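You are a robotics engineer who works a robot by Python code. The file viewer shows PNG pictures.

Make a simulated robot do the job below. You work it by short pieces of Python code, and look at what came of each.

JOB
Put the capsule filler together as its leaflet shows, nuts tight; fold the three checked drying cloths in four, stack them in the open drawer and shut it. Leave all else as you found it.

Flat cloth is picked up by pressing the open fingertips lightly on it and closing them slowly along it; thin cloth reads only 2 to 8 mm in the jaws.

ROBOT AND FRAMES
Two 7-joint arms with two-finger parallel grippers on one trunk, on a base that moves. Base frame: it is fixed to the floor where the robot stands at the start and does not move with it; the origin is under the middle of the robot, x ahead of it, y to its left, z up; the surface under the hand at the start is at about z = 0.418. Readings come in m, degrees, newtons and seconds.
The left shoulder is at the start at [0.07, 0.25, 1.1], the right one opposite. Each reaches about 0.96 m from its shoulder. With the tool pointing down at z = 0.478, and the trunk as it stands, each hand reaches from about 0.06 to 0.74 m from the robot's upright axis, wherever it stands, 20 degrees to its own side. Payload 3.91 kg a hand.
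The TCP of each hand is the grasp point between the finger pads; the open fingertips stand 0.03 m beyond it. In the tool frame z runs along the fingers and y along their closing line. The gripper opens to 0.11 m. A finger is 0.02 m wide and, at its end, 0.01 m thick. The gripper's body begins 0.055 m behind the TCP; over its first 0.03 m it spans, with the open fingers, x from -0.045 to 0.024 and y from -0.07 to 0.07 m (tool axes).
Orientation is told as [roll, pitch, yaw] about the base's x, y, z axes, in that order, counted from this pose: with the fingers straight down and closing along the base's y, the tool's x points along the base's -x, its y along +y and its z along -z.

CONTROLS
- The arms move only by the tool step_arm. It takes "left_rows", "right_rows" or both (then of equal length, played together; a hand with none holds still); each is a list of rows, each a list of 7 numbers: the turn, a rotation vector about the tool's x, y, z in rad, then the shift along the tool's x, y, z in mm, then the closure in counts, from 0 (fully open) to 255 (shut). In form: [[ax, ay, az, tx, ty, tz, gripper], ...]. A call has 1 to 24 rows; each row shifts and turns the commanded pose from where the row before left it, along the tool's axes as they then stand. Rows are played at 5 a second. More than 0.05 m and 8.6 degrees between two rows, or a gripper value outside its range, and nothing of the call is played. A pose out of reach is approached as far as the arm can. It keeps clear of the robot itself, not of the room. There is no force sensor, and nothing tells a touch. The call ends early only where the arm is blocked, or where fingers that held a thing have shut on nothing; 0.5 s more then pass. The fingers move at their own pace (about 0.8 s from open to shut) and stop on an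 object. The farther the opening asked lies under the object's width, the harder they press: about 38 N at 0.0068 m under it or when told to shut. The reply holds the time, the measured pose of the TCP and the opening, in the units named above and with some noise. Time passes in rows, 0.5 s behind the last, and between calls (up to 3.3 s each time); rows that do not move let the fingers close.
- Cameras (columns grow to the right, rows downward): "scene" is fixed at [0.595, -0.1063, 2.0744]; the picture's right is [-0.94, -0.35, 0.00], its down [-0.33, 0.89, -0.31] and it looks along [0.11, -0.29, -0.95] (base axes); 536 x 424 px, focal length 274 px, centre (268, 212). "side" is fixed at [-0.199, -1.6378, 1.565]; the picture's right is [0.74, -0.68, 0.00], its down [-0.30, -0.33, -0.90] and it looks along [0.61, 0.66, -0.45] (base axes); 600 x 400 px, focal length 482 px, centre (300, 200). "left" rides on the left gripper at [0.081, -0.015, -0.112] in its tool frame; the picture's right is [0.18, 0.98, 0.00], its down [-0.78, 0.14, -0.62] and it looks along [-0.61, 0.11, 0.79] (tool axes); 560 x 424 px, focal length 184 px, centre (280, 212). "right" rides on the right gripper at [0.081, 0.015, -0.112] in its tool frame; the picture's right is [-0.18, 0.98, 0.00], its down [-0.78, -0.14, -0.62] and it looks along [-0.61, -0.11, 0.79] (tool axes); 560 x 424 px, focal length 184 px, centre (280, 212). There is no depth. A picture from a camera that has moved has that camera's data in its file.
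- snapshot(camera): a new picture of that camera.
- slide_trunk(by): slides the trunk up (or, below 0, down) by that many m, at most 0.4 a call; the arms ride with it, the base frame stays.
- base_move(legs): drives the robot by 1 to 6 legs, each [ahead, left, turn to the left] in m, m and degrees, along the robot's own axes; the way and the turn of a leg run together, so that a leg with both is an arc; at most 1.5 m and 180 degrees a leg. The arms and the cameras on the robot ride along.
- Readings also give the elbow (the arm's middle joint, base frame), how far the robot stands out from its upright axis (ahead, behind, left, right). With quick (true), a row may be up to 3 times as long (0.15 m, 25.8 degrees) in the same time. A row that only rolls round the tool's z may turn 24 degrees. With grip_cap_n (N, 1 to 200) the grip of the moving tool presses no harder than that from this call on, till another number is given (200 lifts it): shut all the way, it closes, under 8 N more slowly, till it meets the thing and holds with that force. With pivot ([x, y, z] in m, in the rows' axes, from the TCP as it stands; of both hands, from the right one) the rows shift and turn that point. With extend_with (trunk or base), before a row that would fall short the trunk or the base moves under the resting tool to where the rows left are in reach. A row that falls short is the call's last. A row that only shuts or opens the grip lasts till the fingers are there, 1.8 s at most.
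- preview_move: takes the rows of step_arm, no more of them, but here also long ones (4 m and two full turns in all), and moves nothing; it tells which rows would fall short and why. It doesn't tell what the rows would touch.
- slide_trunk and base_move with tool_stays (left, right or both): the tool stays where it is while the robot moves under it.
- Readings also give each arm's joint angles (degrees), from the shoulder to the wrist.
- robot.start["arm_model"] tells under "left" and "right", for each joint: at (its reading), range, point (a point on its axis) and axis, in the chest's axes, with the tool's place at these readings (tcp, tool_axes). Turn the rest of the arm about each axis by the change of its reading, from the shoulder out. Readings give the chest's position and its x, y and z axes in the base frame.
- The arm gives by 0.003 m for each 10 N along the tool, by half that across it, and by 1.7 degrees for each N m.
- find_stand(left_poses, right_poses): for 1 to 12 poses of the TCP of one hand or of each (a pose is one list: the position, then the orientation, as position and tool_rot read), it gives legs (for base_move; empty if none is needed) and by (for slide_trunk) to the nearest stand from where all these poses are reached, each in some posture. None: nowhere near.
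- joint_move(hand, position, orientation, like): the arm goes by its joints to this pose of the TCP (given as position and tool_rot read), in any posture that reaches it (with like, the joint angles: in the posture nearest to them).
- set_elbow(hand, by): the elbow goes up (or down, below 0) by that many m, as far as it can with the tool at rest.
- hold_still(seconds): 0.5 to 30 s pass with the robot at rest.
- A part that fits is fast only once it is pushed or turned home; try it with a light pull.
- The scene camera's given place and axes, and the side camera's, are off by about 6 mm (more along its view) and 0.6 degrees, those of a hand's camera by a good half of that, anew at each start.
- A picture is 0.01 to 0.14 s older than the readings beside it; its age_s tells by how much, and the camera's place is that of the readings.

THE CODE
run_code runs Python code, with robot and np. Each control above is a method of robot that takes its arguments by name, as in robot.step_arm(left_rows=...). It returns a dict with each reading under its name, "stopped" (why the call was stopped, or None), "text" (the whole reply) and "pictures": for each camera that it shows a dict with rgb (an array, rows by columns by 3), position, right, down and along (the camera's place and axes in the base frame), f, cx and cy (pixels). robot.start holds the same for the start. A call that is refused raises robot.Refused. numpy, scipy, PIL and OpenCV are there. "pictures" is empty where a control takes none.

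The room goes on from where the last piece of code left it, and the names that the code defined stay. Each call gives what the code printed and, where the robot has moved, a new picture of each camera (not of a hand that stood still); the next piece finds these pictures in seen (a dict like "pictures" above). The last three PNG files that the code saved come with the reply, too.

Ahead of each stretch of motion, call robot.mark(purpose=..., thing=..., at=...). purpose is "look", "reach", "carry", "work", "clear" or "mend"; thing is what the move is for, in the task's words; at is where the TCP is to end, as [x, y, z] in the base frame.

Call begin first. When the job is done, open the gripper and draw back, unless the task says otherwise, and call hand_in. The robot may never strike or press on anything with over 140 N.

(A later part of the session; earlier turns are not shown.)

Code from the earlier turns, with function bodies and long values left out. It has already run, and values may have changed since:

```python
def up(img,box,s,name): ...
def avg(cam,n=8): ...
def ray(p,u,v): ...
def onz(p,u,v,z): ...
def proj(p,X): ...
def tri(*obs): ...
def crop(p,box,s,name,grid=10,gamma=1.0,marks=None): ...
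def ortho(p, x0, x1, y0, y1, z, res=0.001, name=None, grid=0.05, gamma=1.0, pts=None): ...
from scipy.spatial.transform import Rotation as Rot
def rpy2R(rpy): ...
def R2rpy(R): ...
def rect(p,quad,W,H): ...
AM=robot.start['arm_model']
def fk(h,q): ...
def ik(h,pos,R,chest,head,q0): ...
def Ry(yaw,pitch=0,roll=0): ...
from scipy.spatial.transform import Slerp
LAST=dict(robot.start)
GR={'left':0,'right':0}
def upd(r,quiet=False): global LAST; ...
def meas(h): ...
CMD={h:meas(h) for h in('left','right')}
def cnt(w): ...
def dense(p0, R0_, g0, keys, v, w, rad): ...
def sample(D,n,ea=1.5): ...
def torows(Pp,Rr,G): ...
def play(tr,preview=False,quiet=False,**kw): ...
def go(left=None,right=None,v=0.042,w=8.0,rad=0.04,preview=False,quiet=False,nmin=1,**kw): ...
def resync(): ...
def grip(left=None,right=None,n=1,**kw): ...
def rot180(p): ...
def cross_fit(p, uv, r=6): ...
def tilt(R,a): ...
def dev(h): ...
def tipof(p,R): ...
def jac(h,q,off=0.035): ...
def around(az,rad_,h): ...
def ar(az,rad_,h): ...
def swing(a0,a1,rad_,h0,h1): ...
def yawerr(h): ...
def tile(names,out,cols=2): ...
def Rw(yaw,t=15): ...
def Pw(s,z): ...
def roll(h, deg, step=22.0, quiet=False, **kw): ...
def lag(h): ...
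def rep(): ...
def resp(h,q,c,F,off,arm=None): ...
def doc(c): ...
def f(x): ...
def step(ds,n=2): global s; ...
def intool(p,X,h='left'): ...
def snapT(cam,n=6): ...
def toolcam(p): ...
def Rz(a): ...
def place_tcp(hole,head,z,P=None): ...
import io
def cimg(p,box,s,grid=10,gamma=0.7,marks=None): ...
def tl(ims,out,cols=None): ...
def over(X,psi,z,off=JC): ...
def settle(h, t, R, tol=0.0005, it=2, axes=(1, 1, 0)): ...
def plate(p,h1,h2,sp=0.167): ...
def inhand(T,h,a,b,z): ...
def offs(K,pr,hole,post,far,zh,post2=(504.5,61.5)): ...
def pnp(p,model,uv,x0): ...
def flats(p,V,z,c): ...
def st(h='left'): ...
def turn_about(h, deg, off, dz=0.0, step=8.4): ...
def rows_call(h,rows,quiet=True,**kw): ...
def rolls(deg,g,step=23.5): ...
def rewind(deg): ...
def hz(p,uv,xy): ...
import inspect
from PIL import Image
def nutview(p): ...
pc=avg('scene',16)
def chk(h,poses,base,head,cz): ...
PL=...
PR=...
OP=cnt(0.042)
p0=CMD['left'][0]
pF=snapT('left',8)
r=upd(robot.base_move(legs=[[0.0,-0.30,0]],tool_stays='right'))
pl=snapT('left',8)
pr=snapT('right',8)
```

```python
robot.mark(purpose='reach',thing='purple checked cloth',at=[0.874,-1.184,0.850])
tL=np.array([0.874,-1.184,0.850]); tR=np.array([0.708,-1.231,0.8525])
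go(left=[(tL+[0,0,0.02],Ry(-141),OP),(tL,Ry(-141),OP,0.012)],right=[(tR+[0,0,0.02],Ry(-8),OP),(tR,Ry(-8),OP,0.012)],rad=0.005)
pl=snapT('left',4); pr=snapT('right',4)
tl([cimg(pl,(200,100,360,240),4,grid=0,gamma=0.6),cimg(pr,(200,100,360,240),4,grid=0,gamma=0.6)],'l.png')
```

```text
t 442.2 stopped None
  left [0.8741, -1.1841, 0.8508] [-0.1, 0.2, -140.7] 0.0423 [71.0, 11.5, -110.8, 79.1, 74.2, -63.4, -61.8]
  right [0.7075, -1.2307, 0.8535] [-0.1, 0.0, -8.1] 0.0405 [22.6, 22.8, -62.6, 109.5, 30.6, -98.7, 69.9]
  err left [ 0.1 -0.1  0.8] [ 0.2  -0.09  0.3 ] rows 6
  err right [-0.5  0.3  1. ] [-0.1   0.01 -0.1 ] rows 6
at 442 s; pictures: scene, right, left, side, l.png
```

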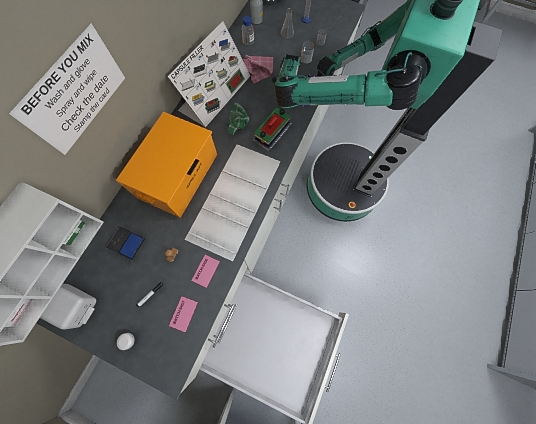

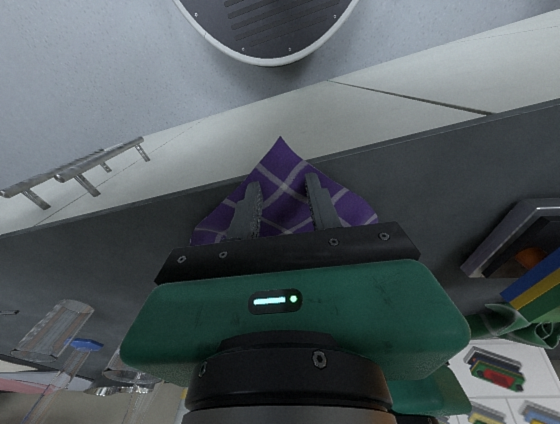

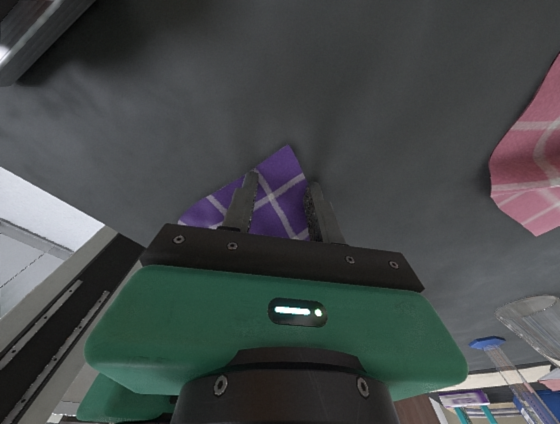

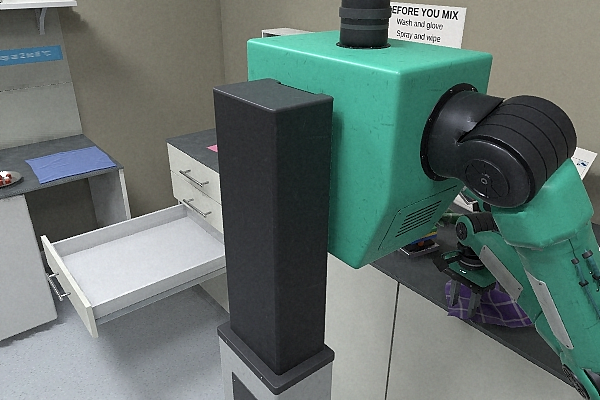

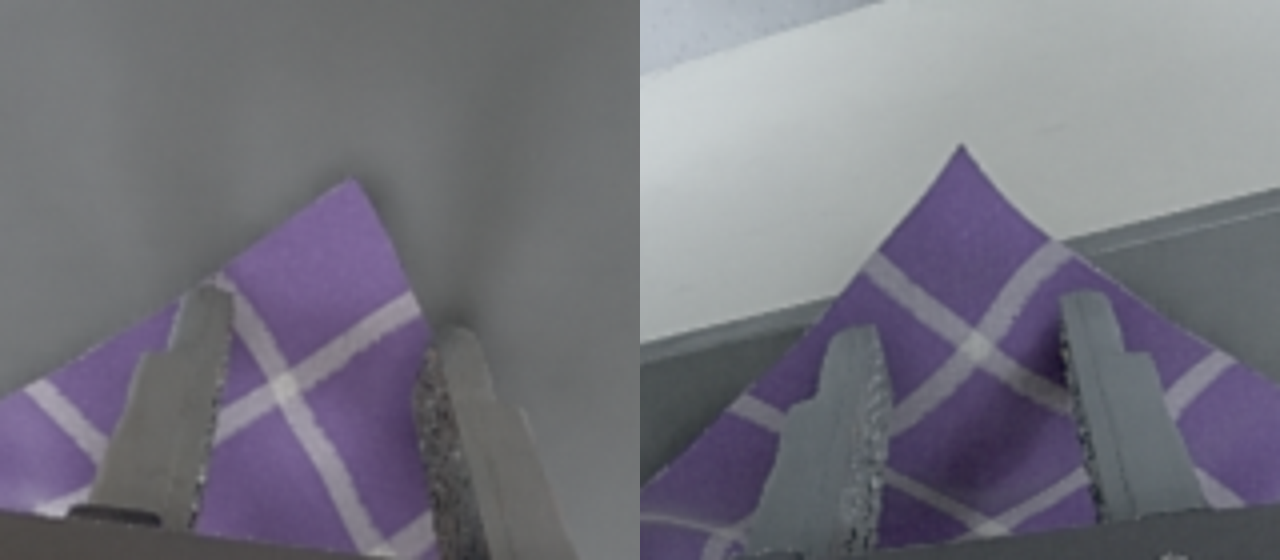

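```python
robot.mark(purpose='work',thing='purple checked cloth',at=[0.874,-1.184,0.850])
grip(left=255,right=255,n=4)
pl=snapT('left',4); pr=snapT('right',4)
tl([cimg(pl,(200,100,360,240),4,grid=0,gamma=0.6),cimg(pr,(200,100,360,240),4,grid=0,gamma=0.6)],'l.png')
```

```text
t 453.3 stopped None
  left [0.8739, -1.1844, 0.8508] [-0.1, 0.1, -140.9] 0.0024 [71.0, 11.5, -110.7, 79.2, 74.2, -63.4, -62.1]
  right [0.7079, -1.231, 0.8536] [0.1, 0.1, -8.1] 0.003 [22.6, 22.8, -62.4, 109.4, 30.8, -98.6, 69.7]
at 453 s; pictures: scene, right, left, side, l.png
```

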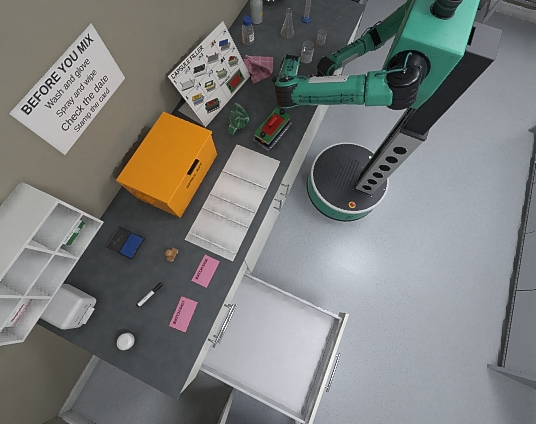

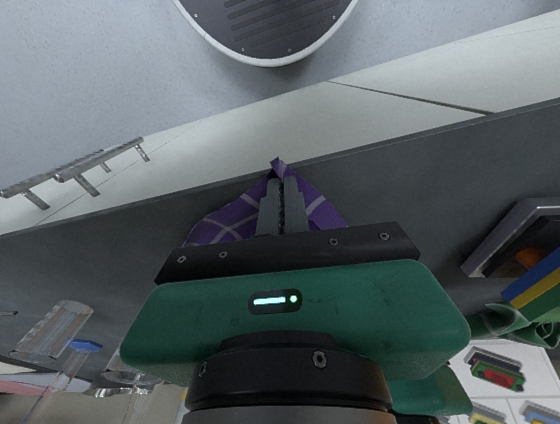

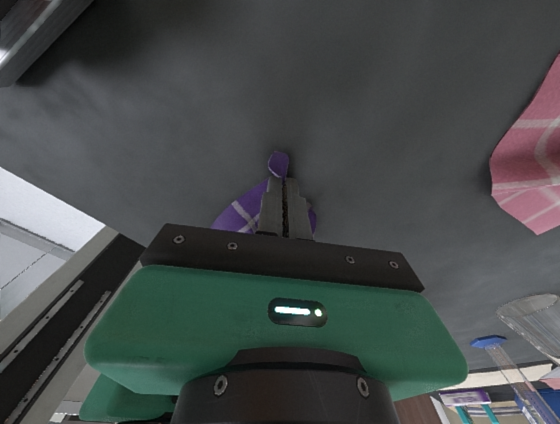

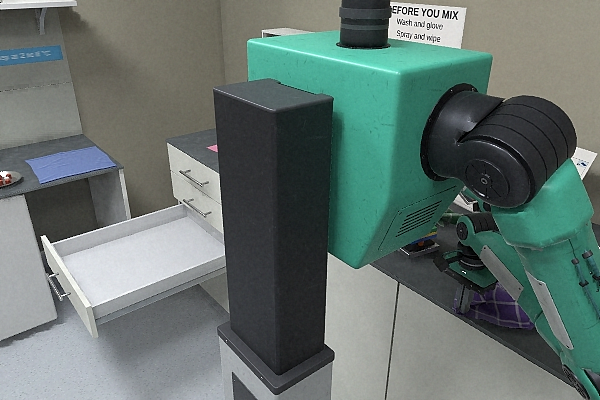

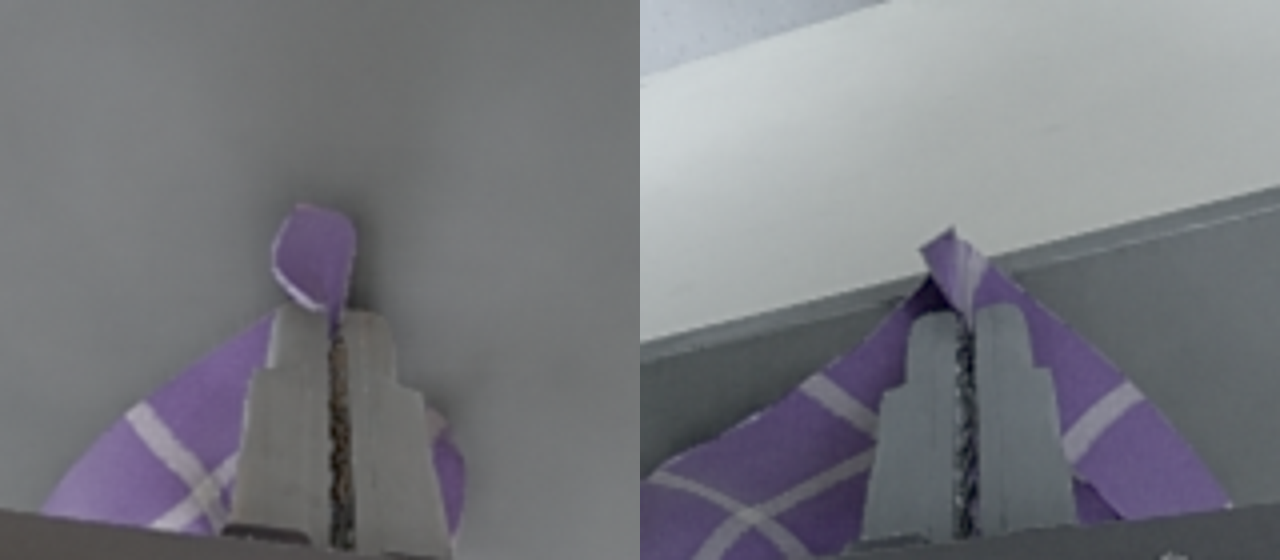

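```python
def pair(mid,az,sep,z,yl,yr,v=None,g=255,tl_=0):
    u=np.array([np.cos(np.radians(az)),np.sin(np.radians(az)),0]); m=np.array([mid[0],mid[1],z])
    Rt=Rot.from_rotvec(u*np.radians(tl_)).as_matrix()
    return (m+u*sep/2+[0,0,-0.002],Rt@Ry(yl),g,v),(m-u*sep/2+[0,0,0.002],Rt@Ry(yr),g,v)
def gopair(K,**kw): return go(left=[k[0] for k in K],right=[k[1] for k in K],**kw)
K=[pair((0.791,-1.21),18,0.173,0.90,-137,-6),pair((0.78,-1.225),40,0.176,1.0,-108,10),pair((0.765,-1.24),65,0.178,1.08,-76,27),pair((0.755,-1.245),86,0.18,1.12,-49,41)]
gopair(K,preview=True)
```

```text
14 rows: every row is in reach
at 453 s; pictures: scene, side
```

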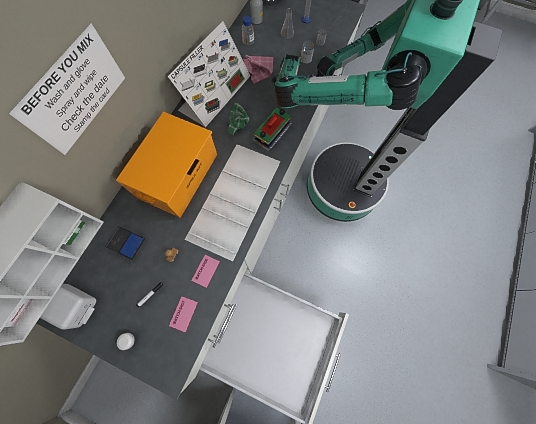

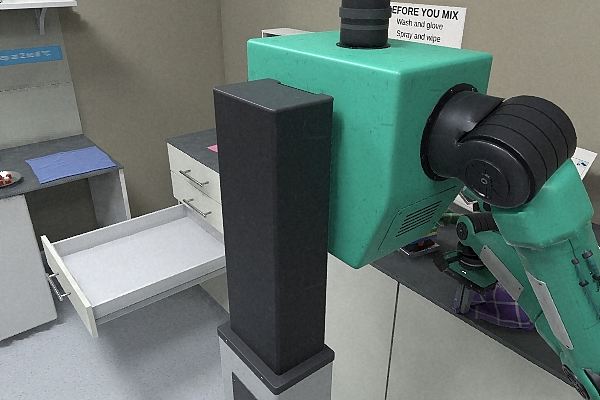

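```python
def gopair(K,v=0.042,w=8.0,rad=0.04,preview=False,quiet=False,**kw):
    Ds={h:dense(*CMD[h],GR[h],[k[i] for k in K],v,w,rad) for i,h in enumerate(('left','right'))}
    ds=np.maximum(np.diff(Ds['left']['s']),np.diff(Ds['right']['s'])); s=np.r_[0,np.cumsum(ds)]
    for D in Ds.values(): D['s']=s
    n=int(np.ceil(s[-1]+1.5)); tr={h:sample(D,n) for h,D in Ds.items()}
    sep=np.linalg.norm(tr['left'][0]-tr['right'][0],axis=1); print('separation',sep.min().round(3),sep.max().round(3))
    return play(tr,preview,quiet,**kw)
robot.mark(purpose='work',thing='purple checked cloth',at=[0.761,-1.155,1.118])
r=gopair(K); print(r['right_elbow'],r['left_elbow'])
```

```text
separation 0.171 0.18
t 457.2 stopped None
  left [0.7611, -1.1556, 1.1176] [0.1, -0.2, -49.1] 0.0024 [89.4, 23.4, -95.7, 118.7, 86.2, -85.0, 50.3]
  right [0.7475, -1.3352, 1.1212] [-0.2, 0.0, 40.8] 0.003 [68.0, 43.8, -71.6, 128.4, 78.8, -101.9, 36.2]
  err left [-0.2 -0.4 -0.4] [-0.09 -0.21 -0.1 ] rows 14
  err right [-1.2 -0.4 -0.8] [-0.15 -0.13 -0.2 ] rows 14
[0.6421, -1.6829, 1.2411] [0.7949, -0.7871, 1.343]
at 457 s; pictures: scene, right, left, side
```

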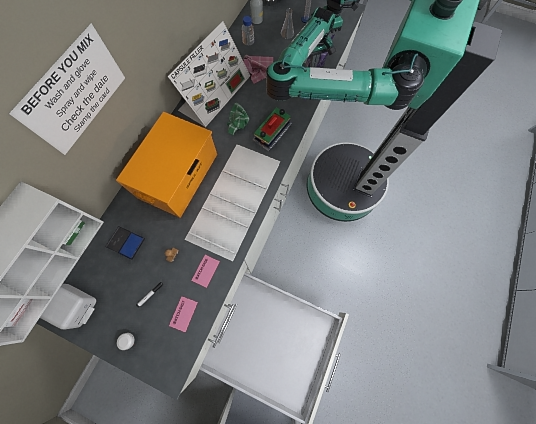

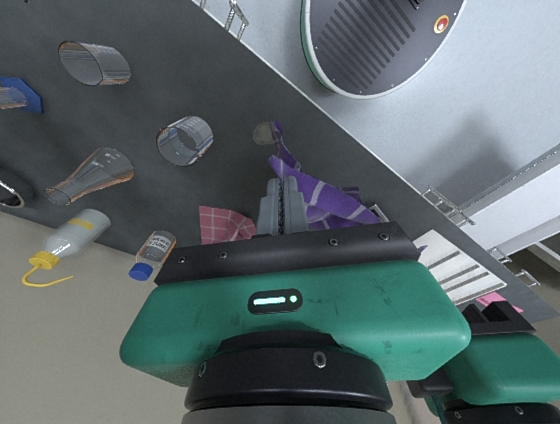

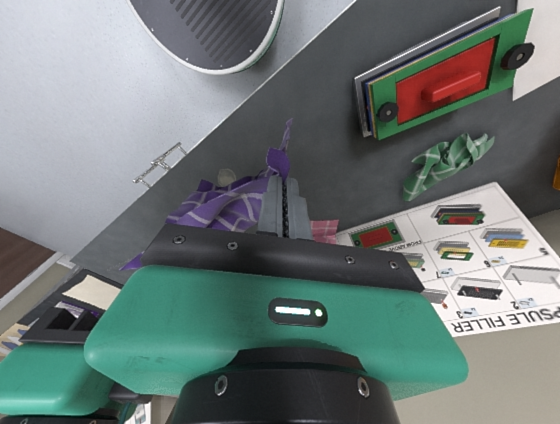

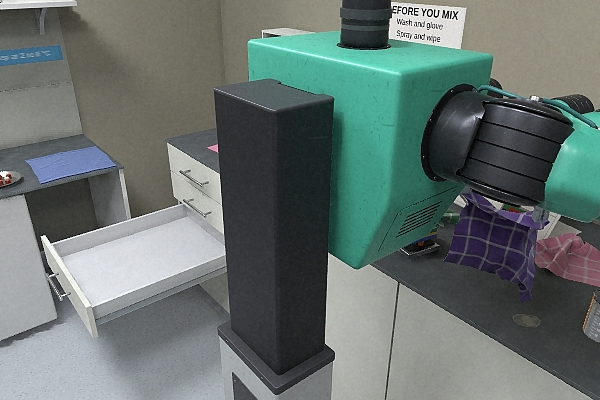

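```python
pl=snapT('left',8); pr=snapT('right',8); ps=avg('side',12)
crop(ps,(430,175,570,335),7,'s.png',grid=20,gamma=0.6)
tl([cimg(pl,(110,100,330,280),3.5,grid=20,gamma=0.6),cimg(pr,(230,100,450,280),3.5,grid=20,gamma=0.6)],'l.png')
print(LAST['time_s'])
```

```text
457.2
at 458 s; pictures: s.png, l.png
```

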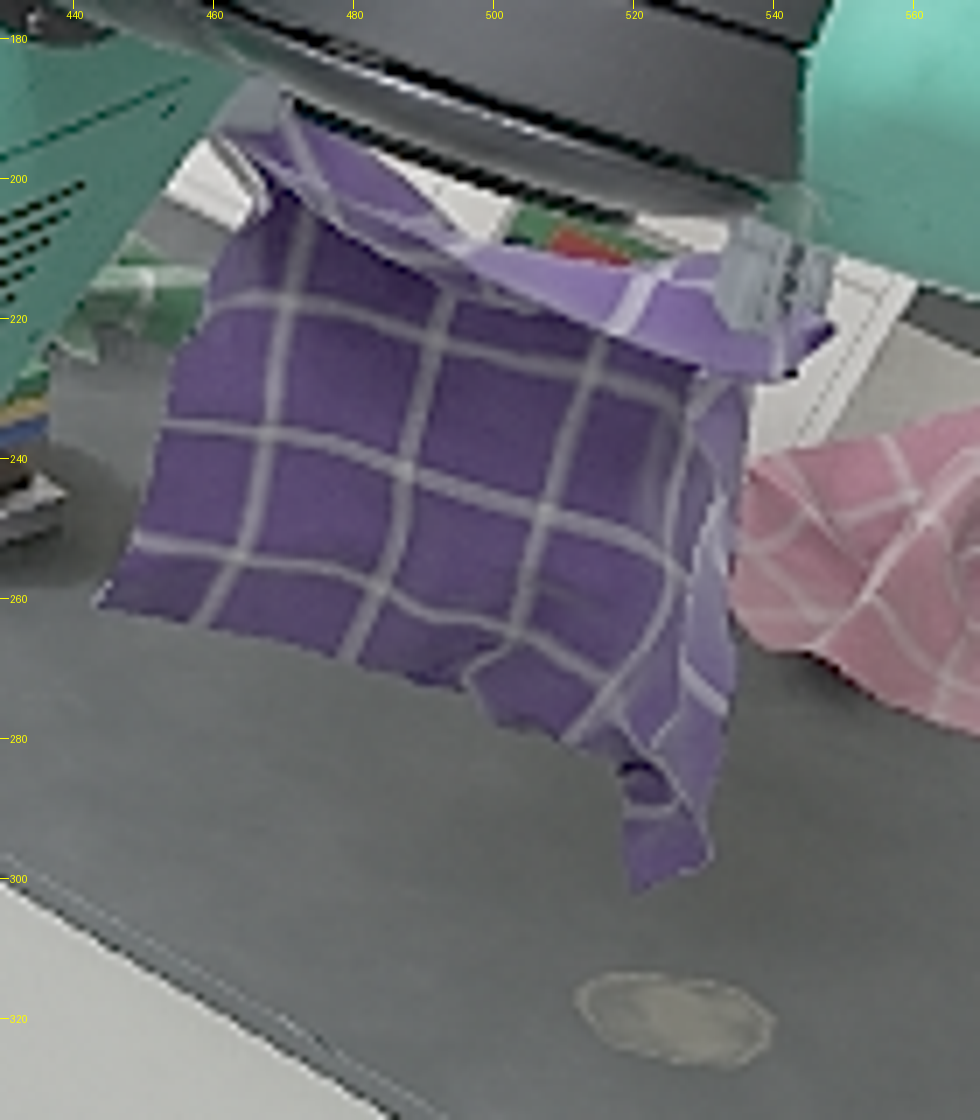

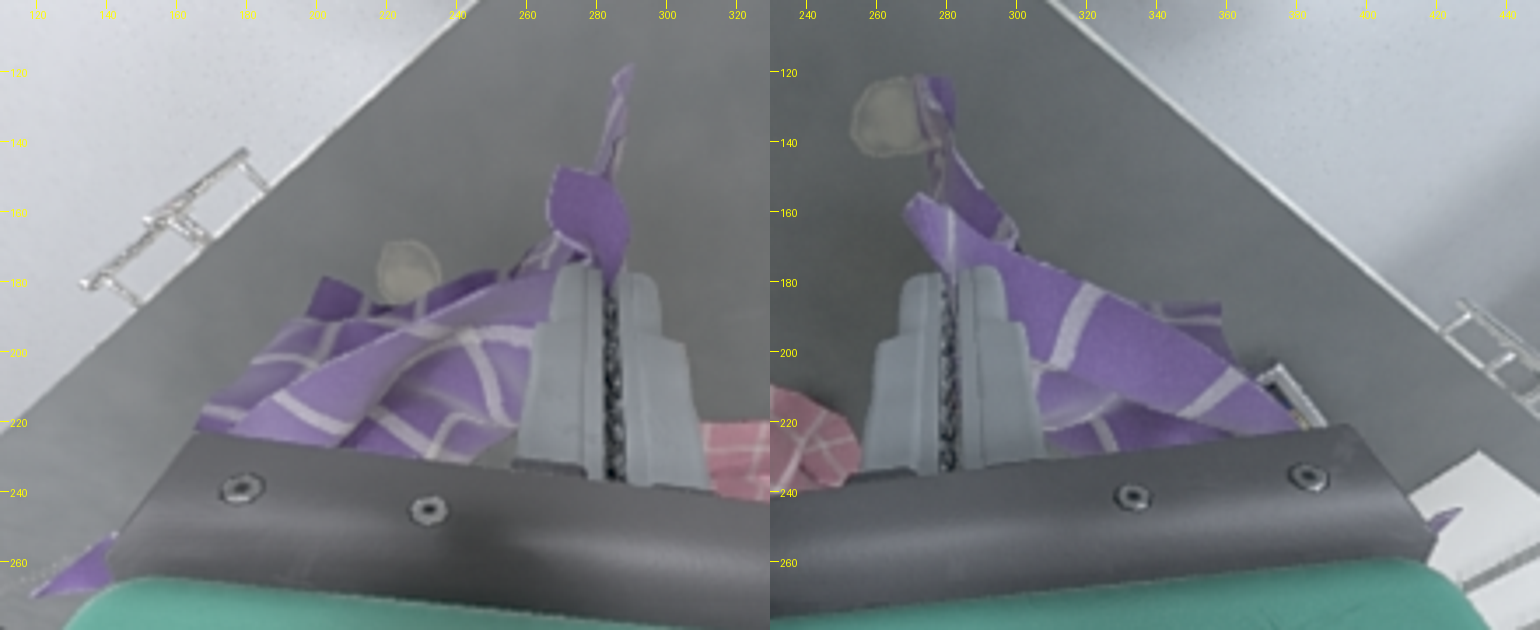

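```python
print(tri((pl,289,118),(pr,358,186)),tri((pl,289,118),(ps,443,261)))
print(tri((pl,202,178),(pr,277,121)),tri((pr,277,121),(ps,521,302)))
print('bottom mid',tri((pl,231,182),(ps,497,273)))
print('stain',onz(pl,226,177,0.816),onz(pr,264,132,0.816),onz(ps,526,320,0.816))
print('edge',onz(pl,200,143,0.816),onz(pr,380,156,0.816))
print('filler',onz(pl,358,137,0.816),onz(pl,355,77,0.816))
```

```text
(array([ 0.7606, -1.1344,  0.8872]), [0.0022, 0.0022]) (array([ 0.758 , -1.1333,  0.8852]), [0.0012, 0.0012])
(array([ 0.7386, -1.3467,  0.8827]), [0.0029, 0.0029]) (array([ 0.7397, -1.3443,  0.8876]), [0.0032, 0.0032])
bottom mid (array([ 0.7645, -1.2744,  0.9225]), [0.0089, 0.0089])
stain [ 0.7791 -1.3436  0.816 ] [ 0.7869 -1.3544  0.816 ] [ 0.7822 -1.3478  0.816 ]
edge [ 0.6875 -1.3244  0.816 ] [ 0.697  -1.0985  0.816 ]
filler [ 0.895  -1.0465  0.816 ] [ 0.7925 -1.0062  0.816 ]
at 458 s; pictures: none, as the robot has not moved
```

```python
K=[pair((0.70,-1.238),86,0.182,1.06,-49,41),pair((0.775,-1.243),86,0.184,0.985,-49,41,0.035),pair((0.93,-1.254),86,0.186,0.915,-49,41,0.035)]
gopair(K,preview=True)
robot.mark(purpose='work',thing='purple checked cloth',at=[0.936,-1.161,0.913])
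r=gopair(K,rad=0.03); print(r['right_elbow'],r['left_elbow'])
def look(x0=0.66,x1=1.02,y0=-1.46,y1=-1.04,z=0.820,res=0.0006,n=6,name='l.png'):
    global pl,pr
    pl=snapT('left',n); pr=snapT('right',n)
    ims=[]
    for p in(pl,pr):
        b=io.BytesIO(); b.name='x.png'; ortho(p,x0,x1,y0,y1,z,res=res,name=b,grid=0.05,gamma=0.6); b.seek(0); ims.append(Image.open(b).copy())
    tl(ims,name)
look()
```

```text
separation 0.18 0.186
11 rows: every row is in reach
separation 0.18 0.186
t 461.3 stopped None
  left [0.9361, -1.1617, 0.9135] [0.1, -0.2, -49.1] 0.0024 [74.0, 15.0, -103.3, 76.8, 77.7, -69.6, 20.6]
  right [0.9231, -1.3479, 0.9169] [-0.2, 0.1, 40.8] 0.003 [59.0, 31.3, -79.5, 85.3, 63.9, -81.8, 8.8]
  err left [-0.4 -0.5  0.5] [-0.09 -0.21 -0.1 ] rows 12
  err right [-0.4 -1.1 -0.1] [-0.22 -0.06 -0.2 ] rows 12
[0.668, -1.6121, 1.171] [0.792, -0.843, 1.2372]
at 461 s; pictures: scene, right, left, side, l.png
```

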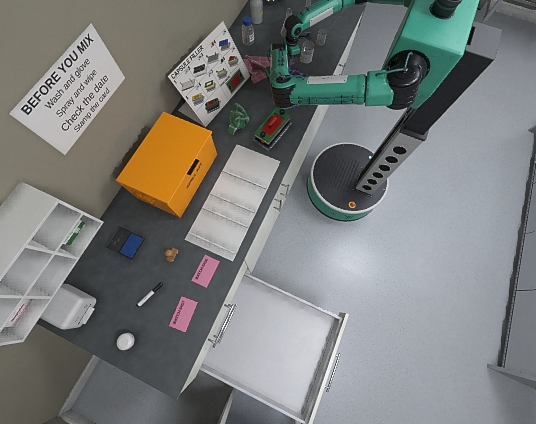

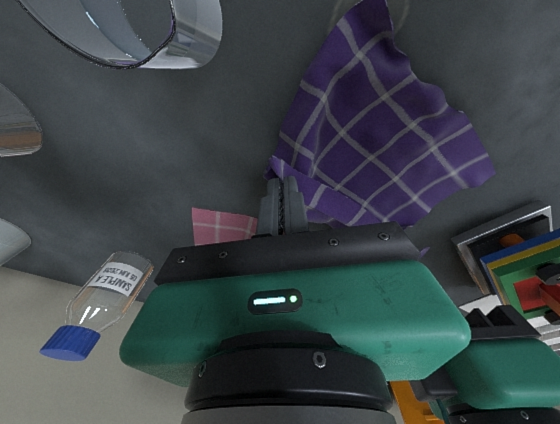

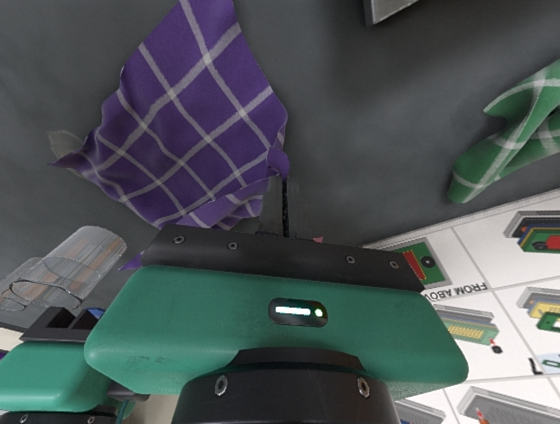

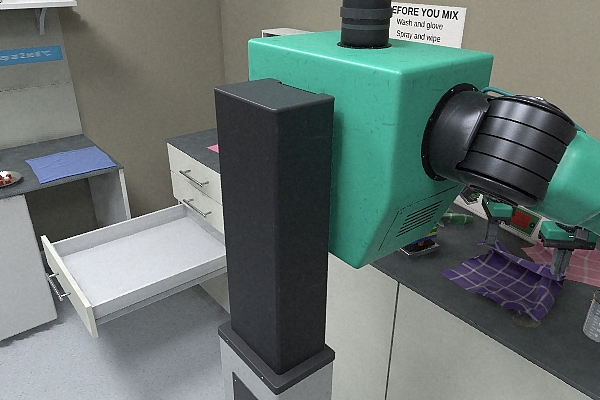

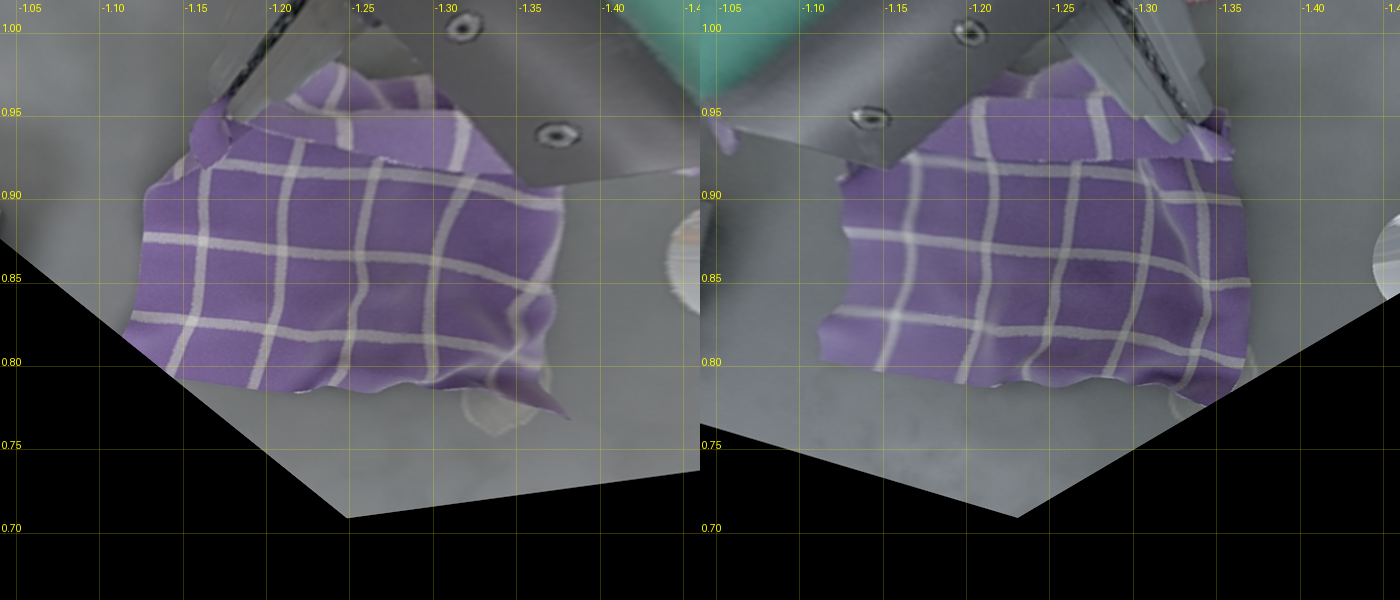

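```python
ps=avg('side',16); pl=snapT('left',12); pr=snapT('right',12)
crop(ps,(430,230,575,335),8,'s.png',grid=20,gamma=0.55)
tl([cimg(pl,(35,70,165,210),5,grid=20,gamma=0.55),cimg(pr,(310,0,470,140),5,grid=20,gamma=0.55)],'l.png')
```

```text
at 461 s; pictures: s.png, l.png
```

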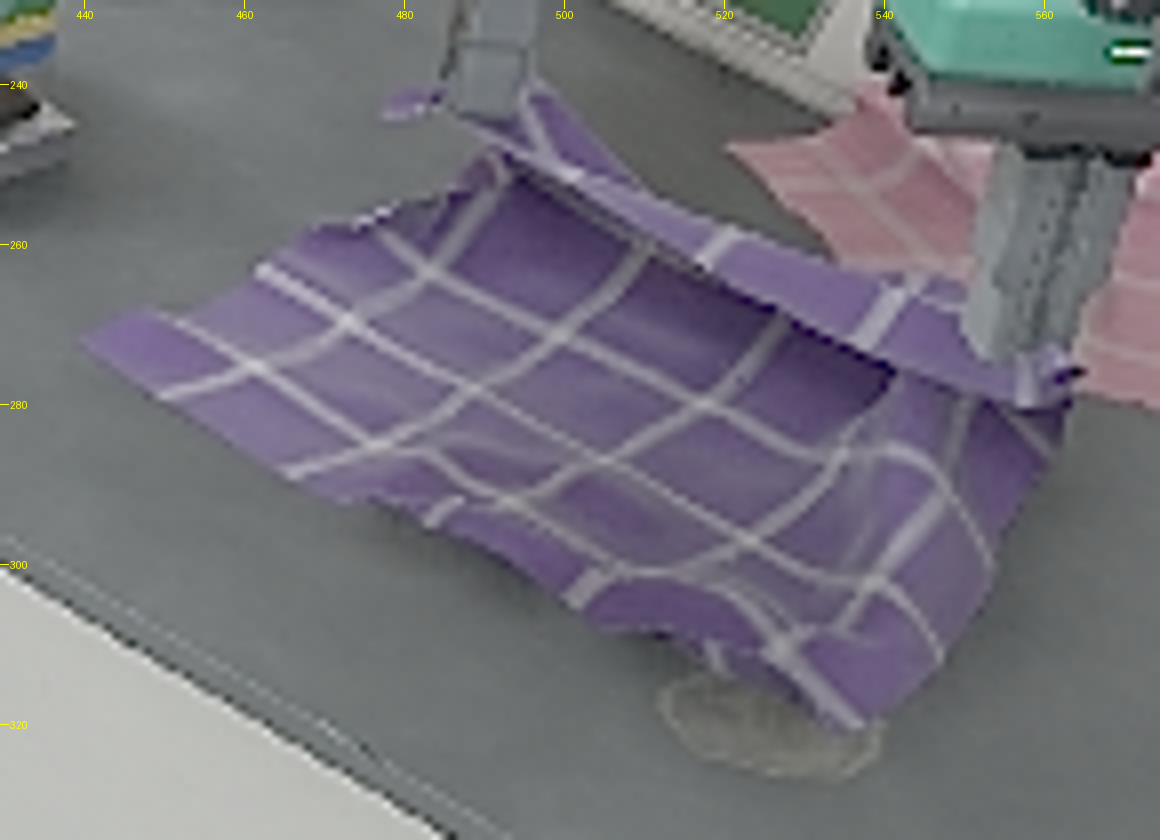

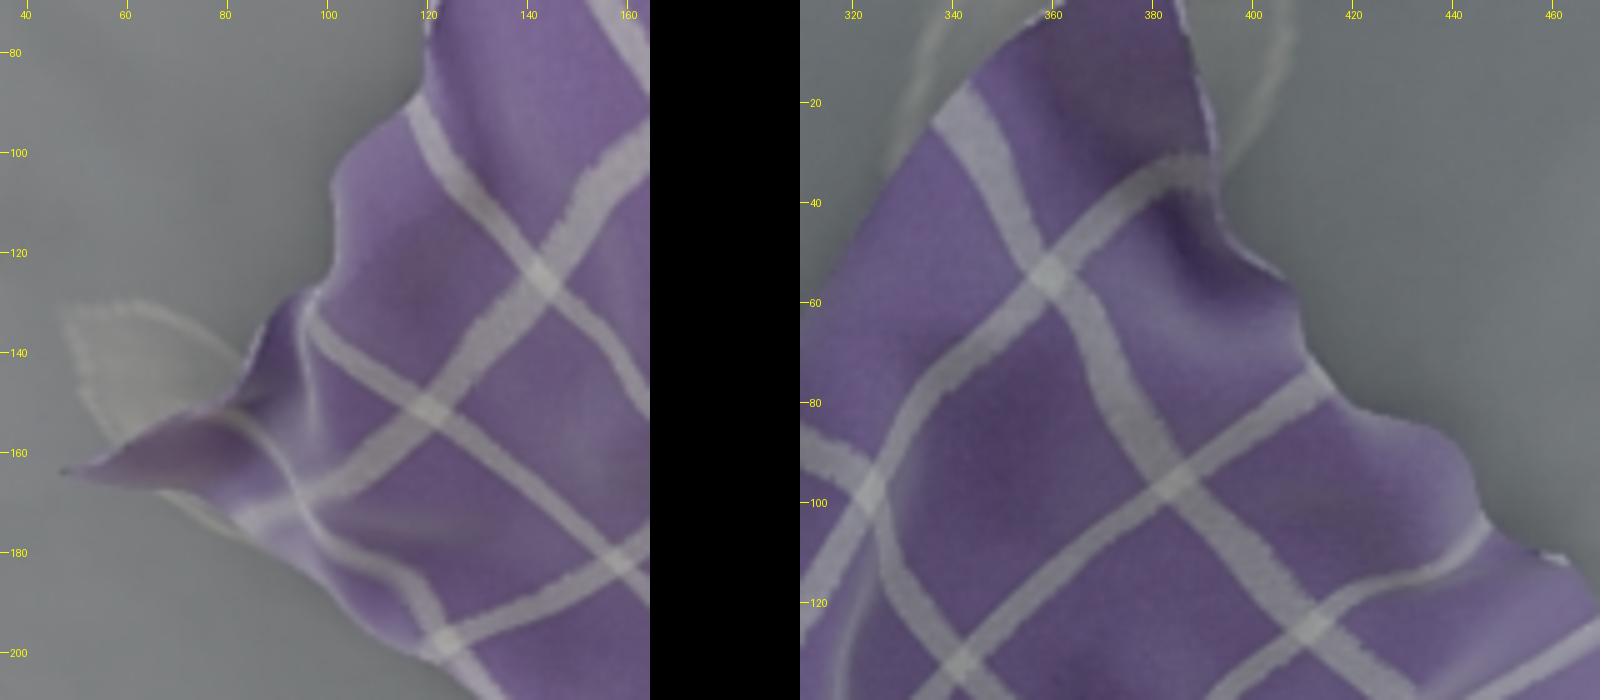

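```python
print(tri((pl,47,164),(ps,524,314)))
K=[pair((0.875,-1.245),86,0.187,0.918,-49,41,0.025),pair((0.822,-1.238),86.5,0.188,0.892,-49,41,0.02),pair((0.814,-1.237),86.5,0.188,0.866,-49,41,0.015)]
robot.mark(purpose='work',thing='purple checked cloth',at=[0.82,-1.143,0.864])
r=gopair(K,rad=0.02)
look()
ps=avg('side',8); crop(ps,(420,220,575,335),7,'s.png',grid=20,gamma=0.55)
```

```text
(array([ 0.7764, -1.3471,  0.8395]), [0.0063, 0.0063])
separation 0.186 0.188
t 463.6 stopped None
  left [0.8192, -1.1432, 0.864] [0.2, -0.1, -49.1] 0.0024 [69.3, 20.1, -108.9, 94.4, 66.2, -66.9, 37.4]
  right [0.8082, -1.3311, 0.8675] [-0.2, 0.0, 40.8] 0.003 [50.9, 36.8, -84.0, 101.3, 55.3, -79.1, 21.6]
  err left [-0.5 -0.   0. ] [ 0.06 -0.22 -0.1 ] rows 9
  err right [-0.1 -0.3 -0.5] [-0.15 -0.13 -0.2 ] rows 9
at 464 s; pictures: scene, right, left, side, l.png, s.png
```

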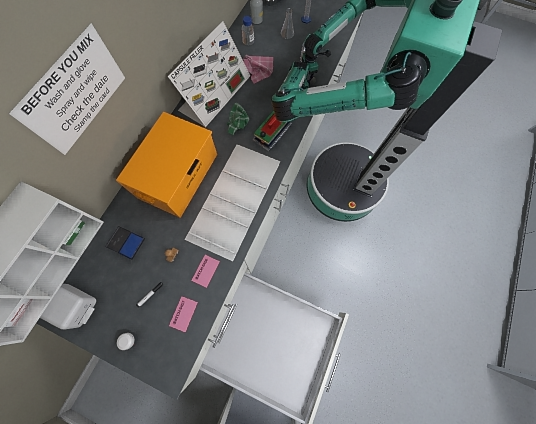

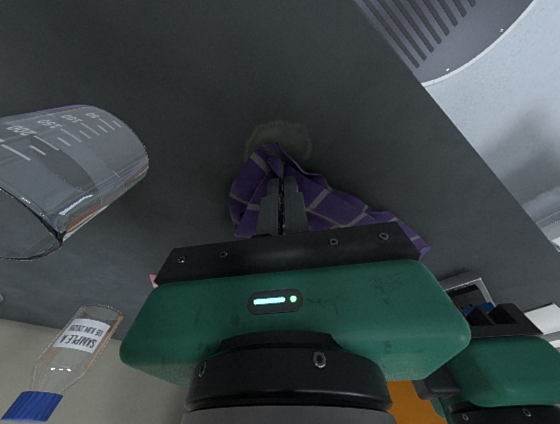

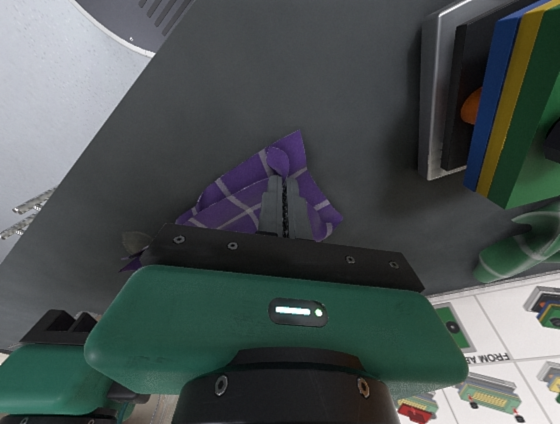

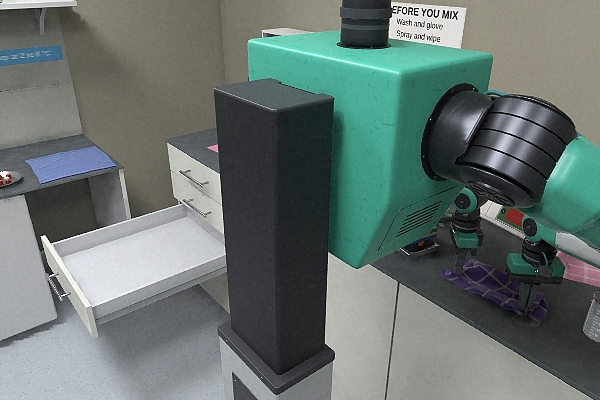

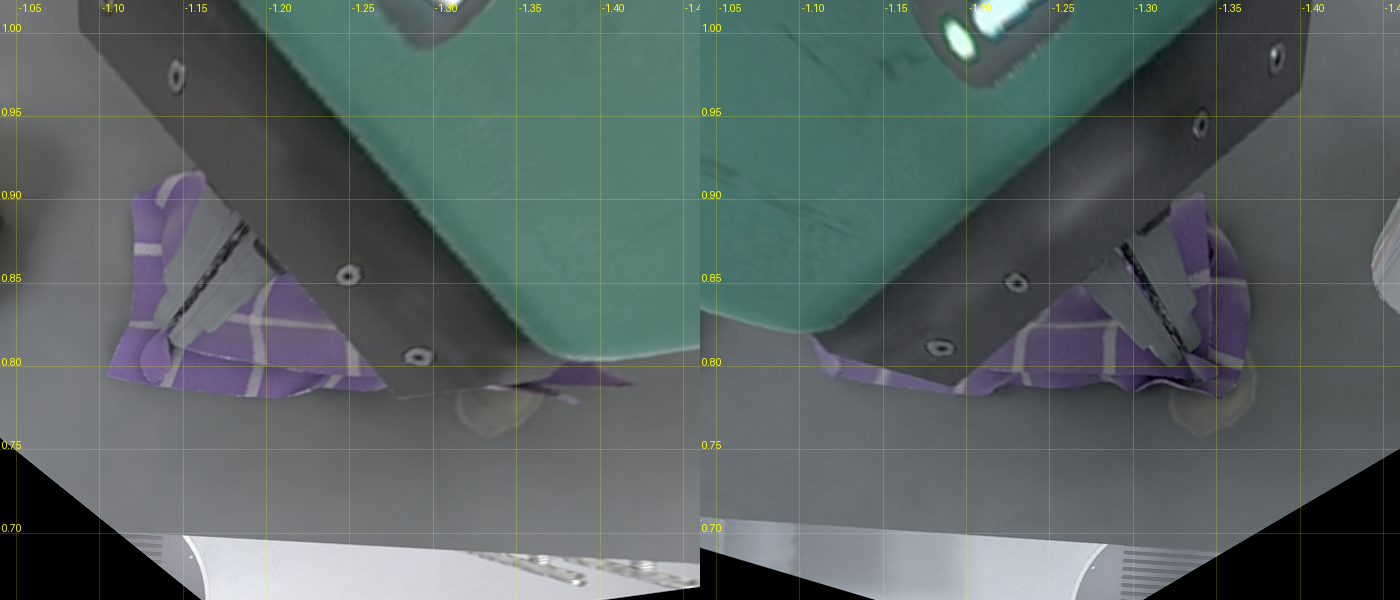

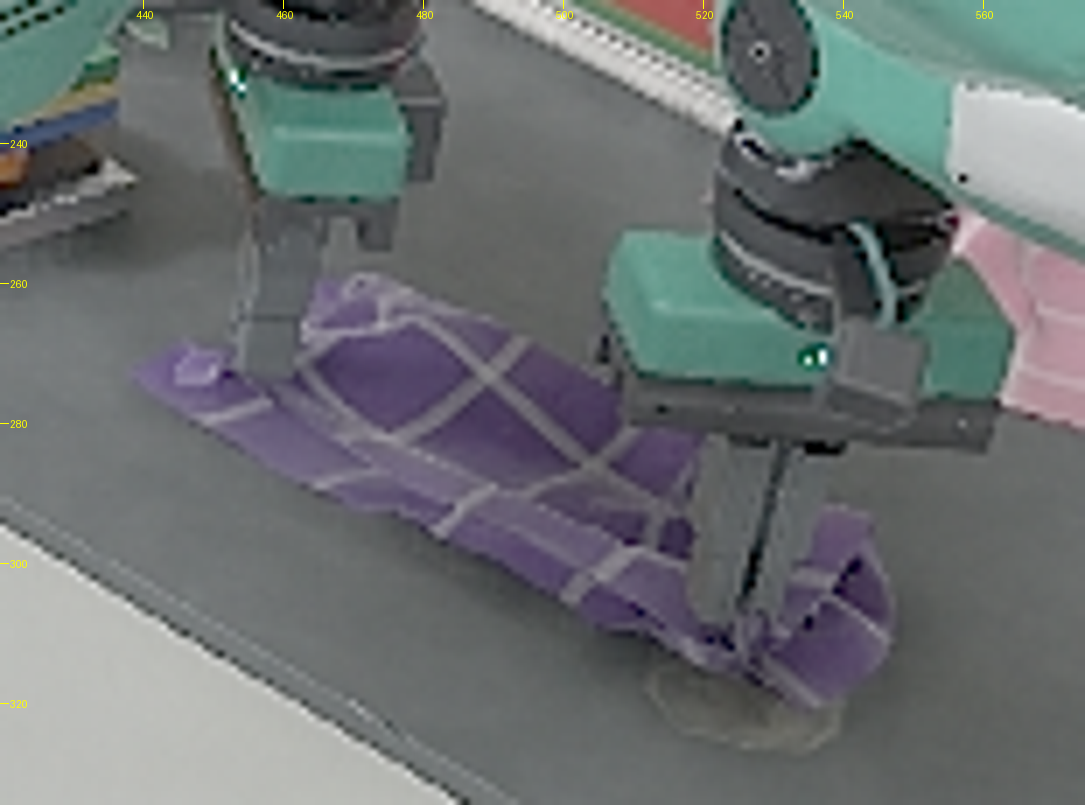

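```python
gopair([pair((0.807,-1.235),86.5,0.19,0.862,-49,41,0.012)],quiet=True)
robot.mark(purpose='clear',thing='purple checked cloth',at=[0.815,-1.14,0.92])
OP=cnt(0.045)
grip(left=OP,right=OP,n=2)
a=CMD['left'][0]; b=CMD['right'][0]
robot.mark(purpose='reach',thing='purple checked cloth',at=[0.853,-1.118,0.85])
go(left=[(a+[0,0,0.05],Ry(-47),OP),((0.853,-1.118,0.935),Ry(-4),OP)],right=[(b+[0,0,0.06],Ry(43),OP),((0.71,-1.41,1.01),Ry(100),OP)],rad=0.025)
look()
ps=avg('side',8); crop(ps,(420,220,575,335),7,'s.png',grid=20,gamma=0.55)
```

```text
separation 0.188 0.19
t 470.3 stopped None
  left [0.812, -1.1401, 0.86] [0.1, -0.1, -49.1] 0.0444 [69.6, 20.2, -110.3, 95.3, 66.0, -66.0, 38.5]
  right [0.8007, -1.3302, 0.8639] [-0.1, 0.1, 40.9] 0.045 [50.3, 37.1, -84.3, 102.0, 54.7, -78.9, 22.2]
t 472.9 stopped None
  left [0.8536, -1.1188, 0.9347] [0.0, 0.1, -4.2] 0.0444 [71.8, 25.6, -100.6, 97.8, 70.5, -74.5, 76.1]
  right [0.7094, -1.4107, 1.0097] [-0.2, -0.2, 99.9] 0.045 [62.3, 58.8, -86.4, 130.7, 65.7, -83.9, -31.1]
  err left [ 0.6 -0.8 -0.3] [ 0.01  0.1  -0.2 ] rows 11
  err right [-0.6 -0.7 -0.3] [ 0.23 -0.16 -0.1 ] rows 11
at 473 s; pictures: scene, right, left, side, l.png, s.png
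```

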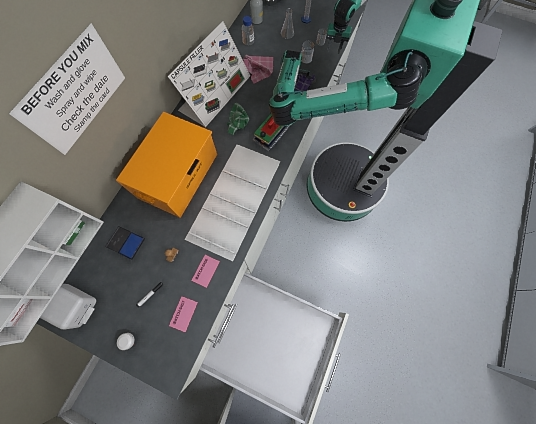

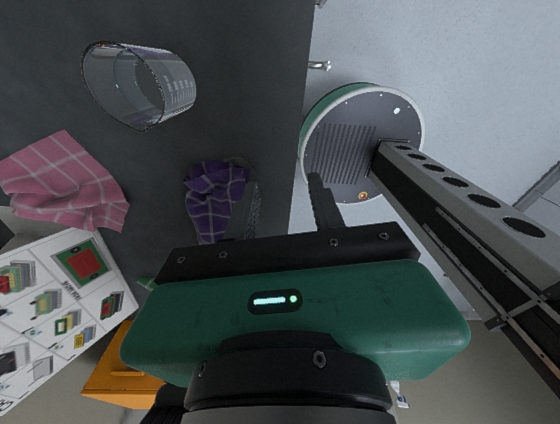

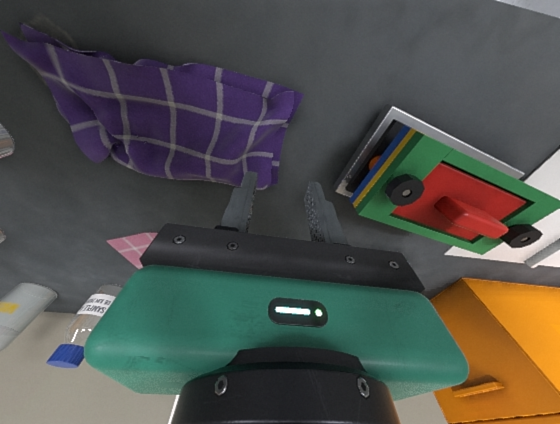

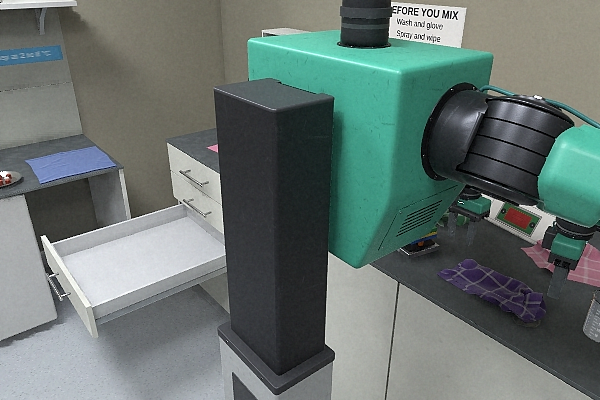

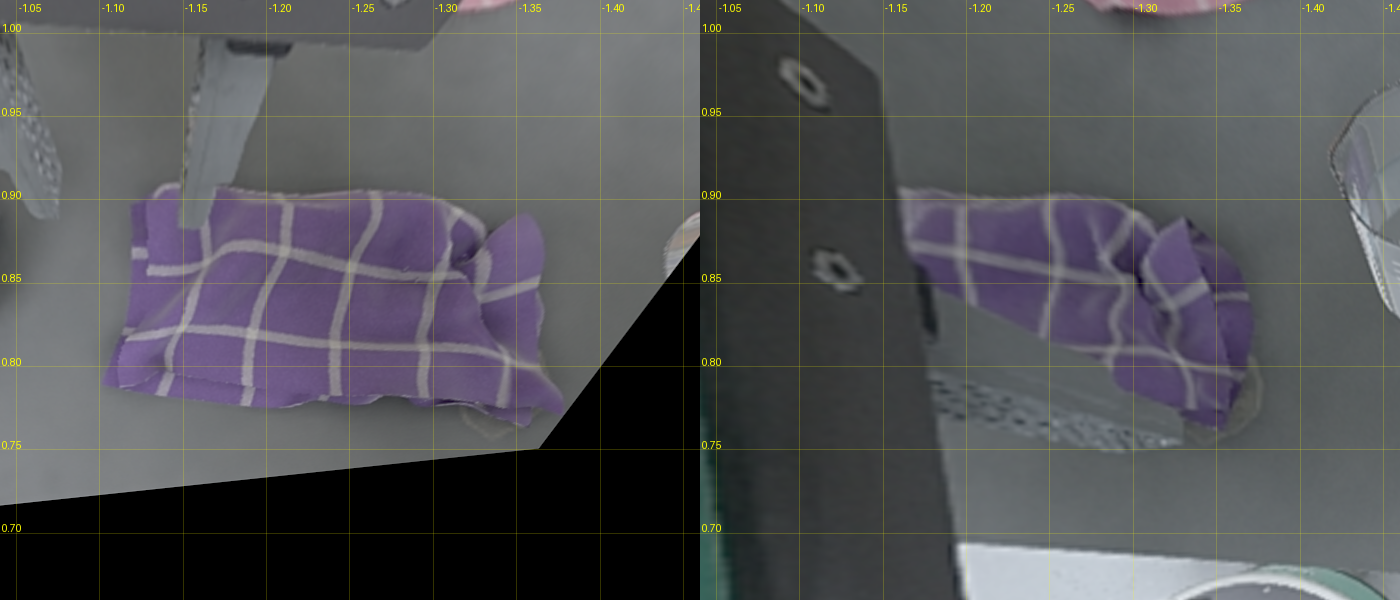

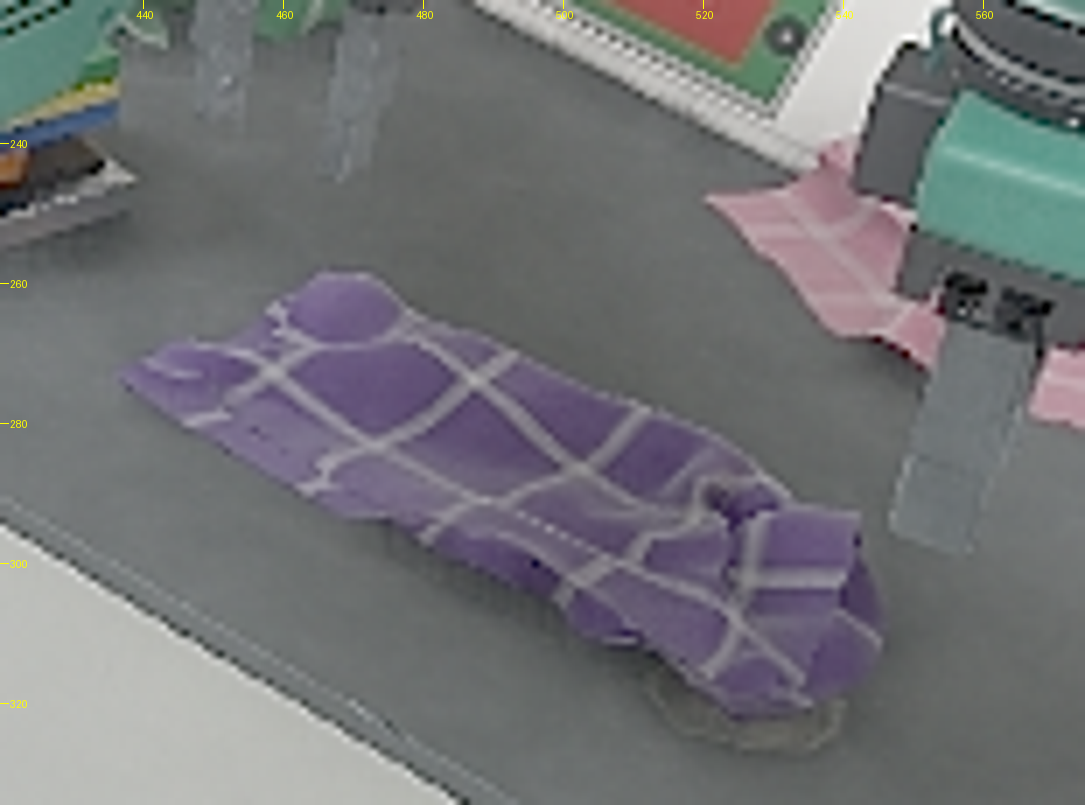

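```python
def Rt(yaw,phi=0,th=0):
    # tool down at this yaw, then leaned by phi about the hand's level forward axis and th about its level left axis
    return Rz(yaw)@Rot.from_euler('xy',[phi,th],degrees=True).as_matrix()@Ry(0)
TIP={'left':0.033,'right':0.0365}
def tip(h,p,R,g=None,v=None): return (np.array(p,float)-R[:,2]*TIP[h],R,g,v)
def scoop(h,shift,n=5,g=255,R1=None):
    p0,R0=CMD[h]; t=np.linspace(0,1,n+1)
    Rs=np.array([R0]*(n+1)) if R1 is None else Slerp([0,1],Rot.from_matrix(np.array([R0,R1])))(t).as_matrix()
    tp=p0+R0[:,2]*TIP[h]
    P=np.array([tp+np.array(shift)*t[i]-Rs[i][:,2]*TIP[h] for i in range(n+1)])
    return play({h:(P,Rs,GR[h]+(g-GR[h])*t)},quiet=True)
R=Rt(-6,-4)
robot.mark(purpose='reach',thing='purple checked cloth',at=[0.841,-1.132,0.85])
go(left=[tip('left',(0.841,-1.134,0.845),R,OP),tip('left',(0.841,-1.134,0.8165),R,OP,0.014)],rad=0.005,quiet=True); st()
p1=snapT('left',4)
robot.mark(purpose='work',thing='purple checked cloth',at=[0.839,-1.152,0.85])
scoop('left',(-0.002,-0.020,0)); st()
p2=snapT('left',4)
tl([cimg(p1,(170,90,370,240),3.5,grid=0,gamma=0.55),cimg(p2,(170,90,370,240),3.5,grid=0,gamma=0.55)],'l.png')
ps=avg('side',8); crop(ps,(420,220,575,335),7,'s.png',grid=20,gamma=0.55)
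```

```text
t 474.2 pos [0.8408, -1.1323, 0.8509] rot [-3.8, 0.1, -6.1] dev [-0.4 -0.6  1.5] lag [-0.2   0.11  0.09] w 0.0444 j7 72.7
t 475.5 pos [0.8389, -1.1528, 0.851] rot [-3.9, -0.1, -6.2] dev [-0.3 -1.1  1.6] lag [-0.1  -0.09  0.21] w 0.003 j7 73.7
at 476 s; pictures: scene, left, side, l.png, s.png
```

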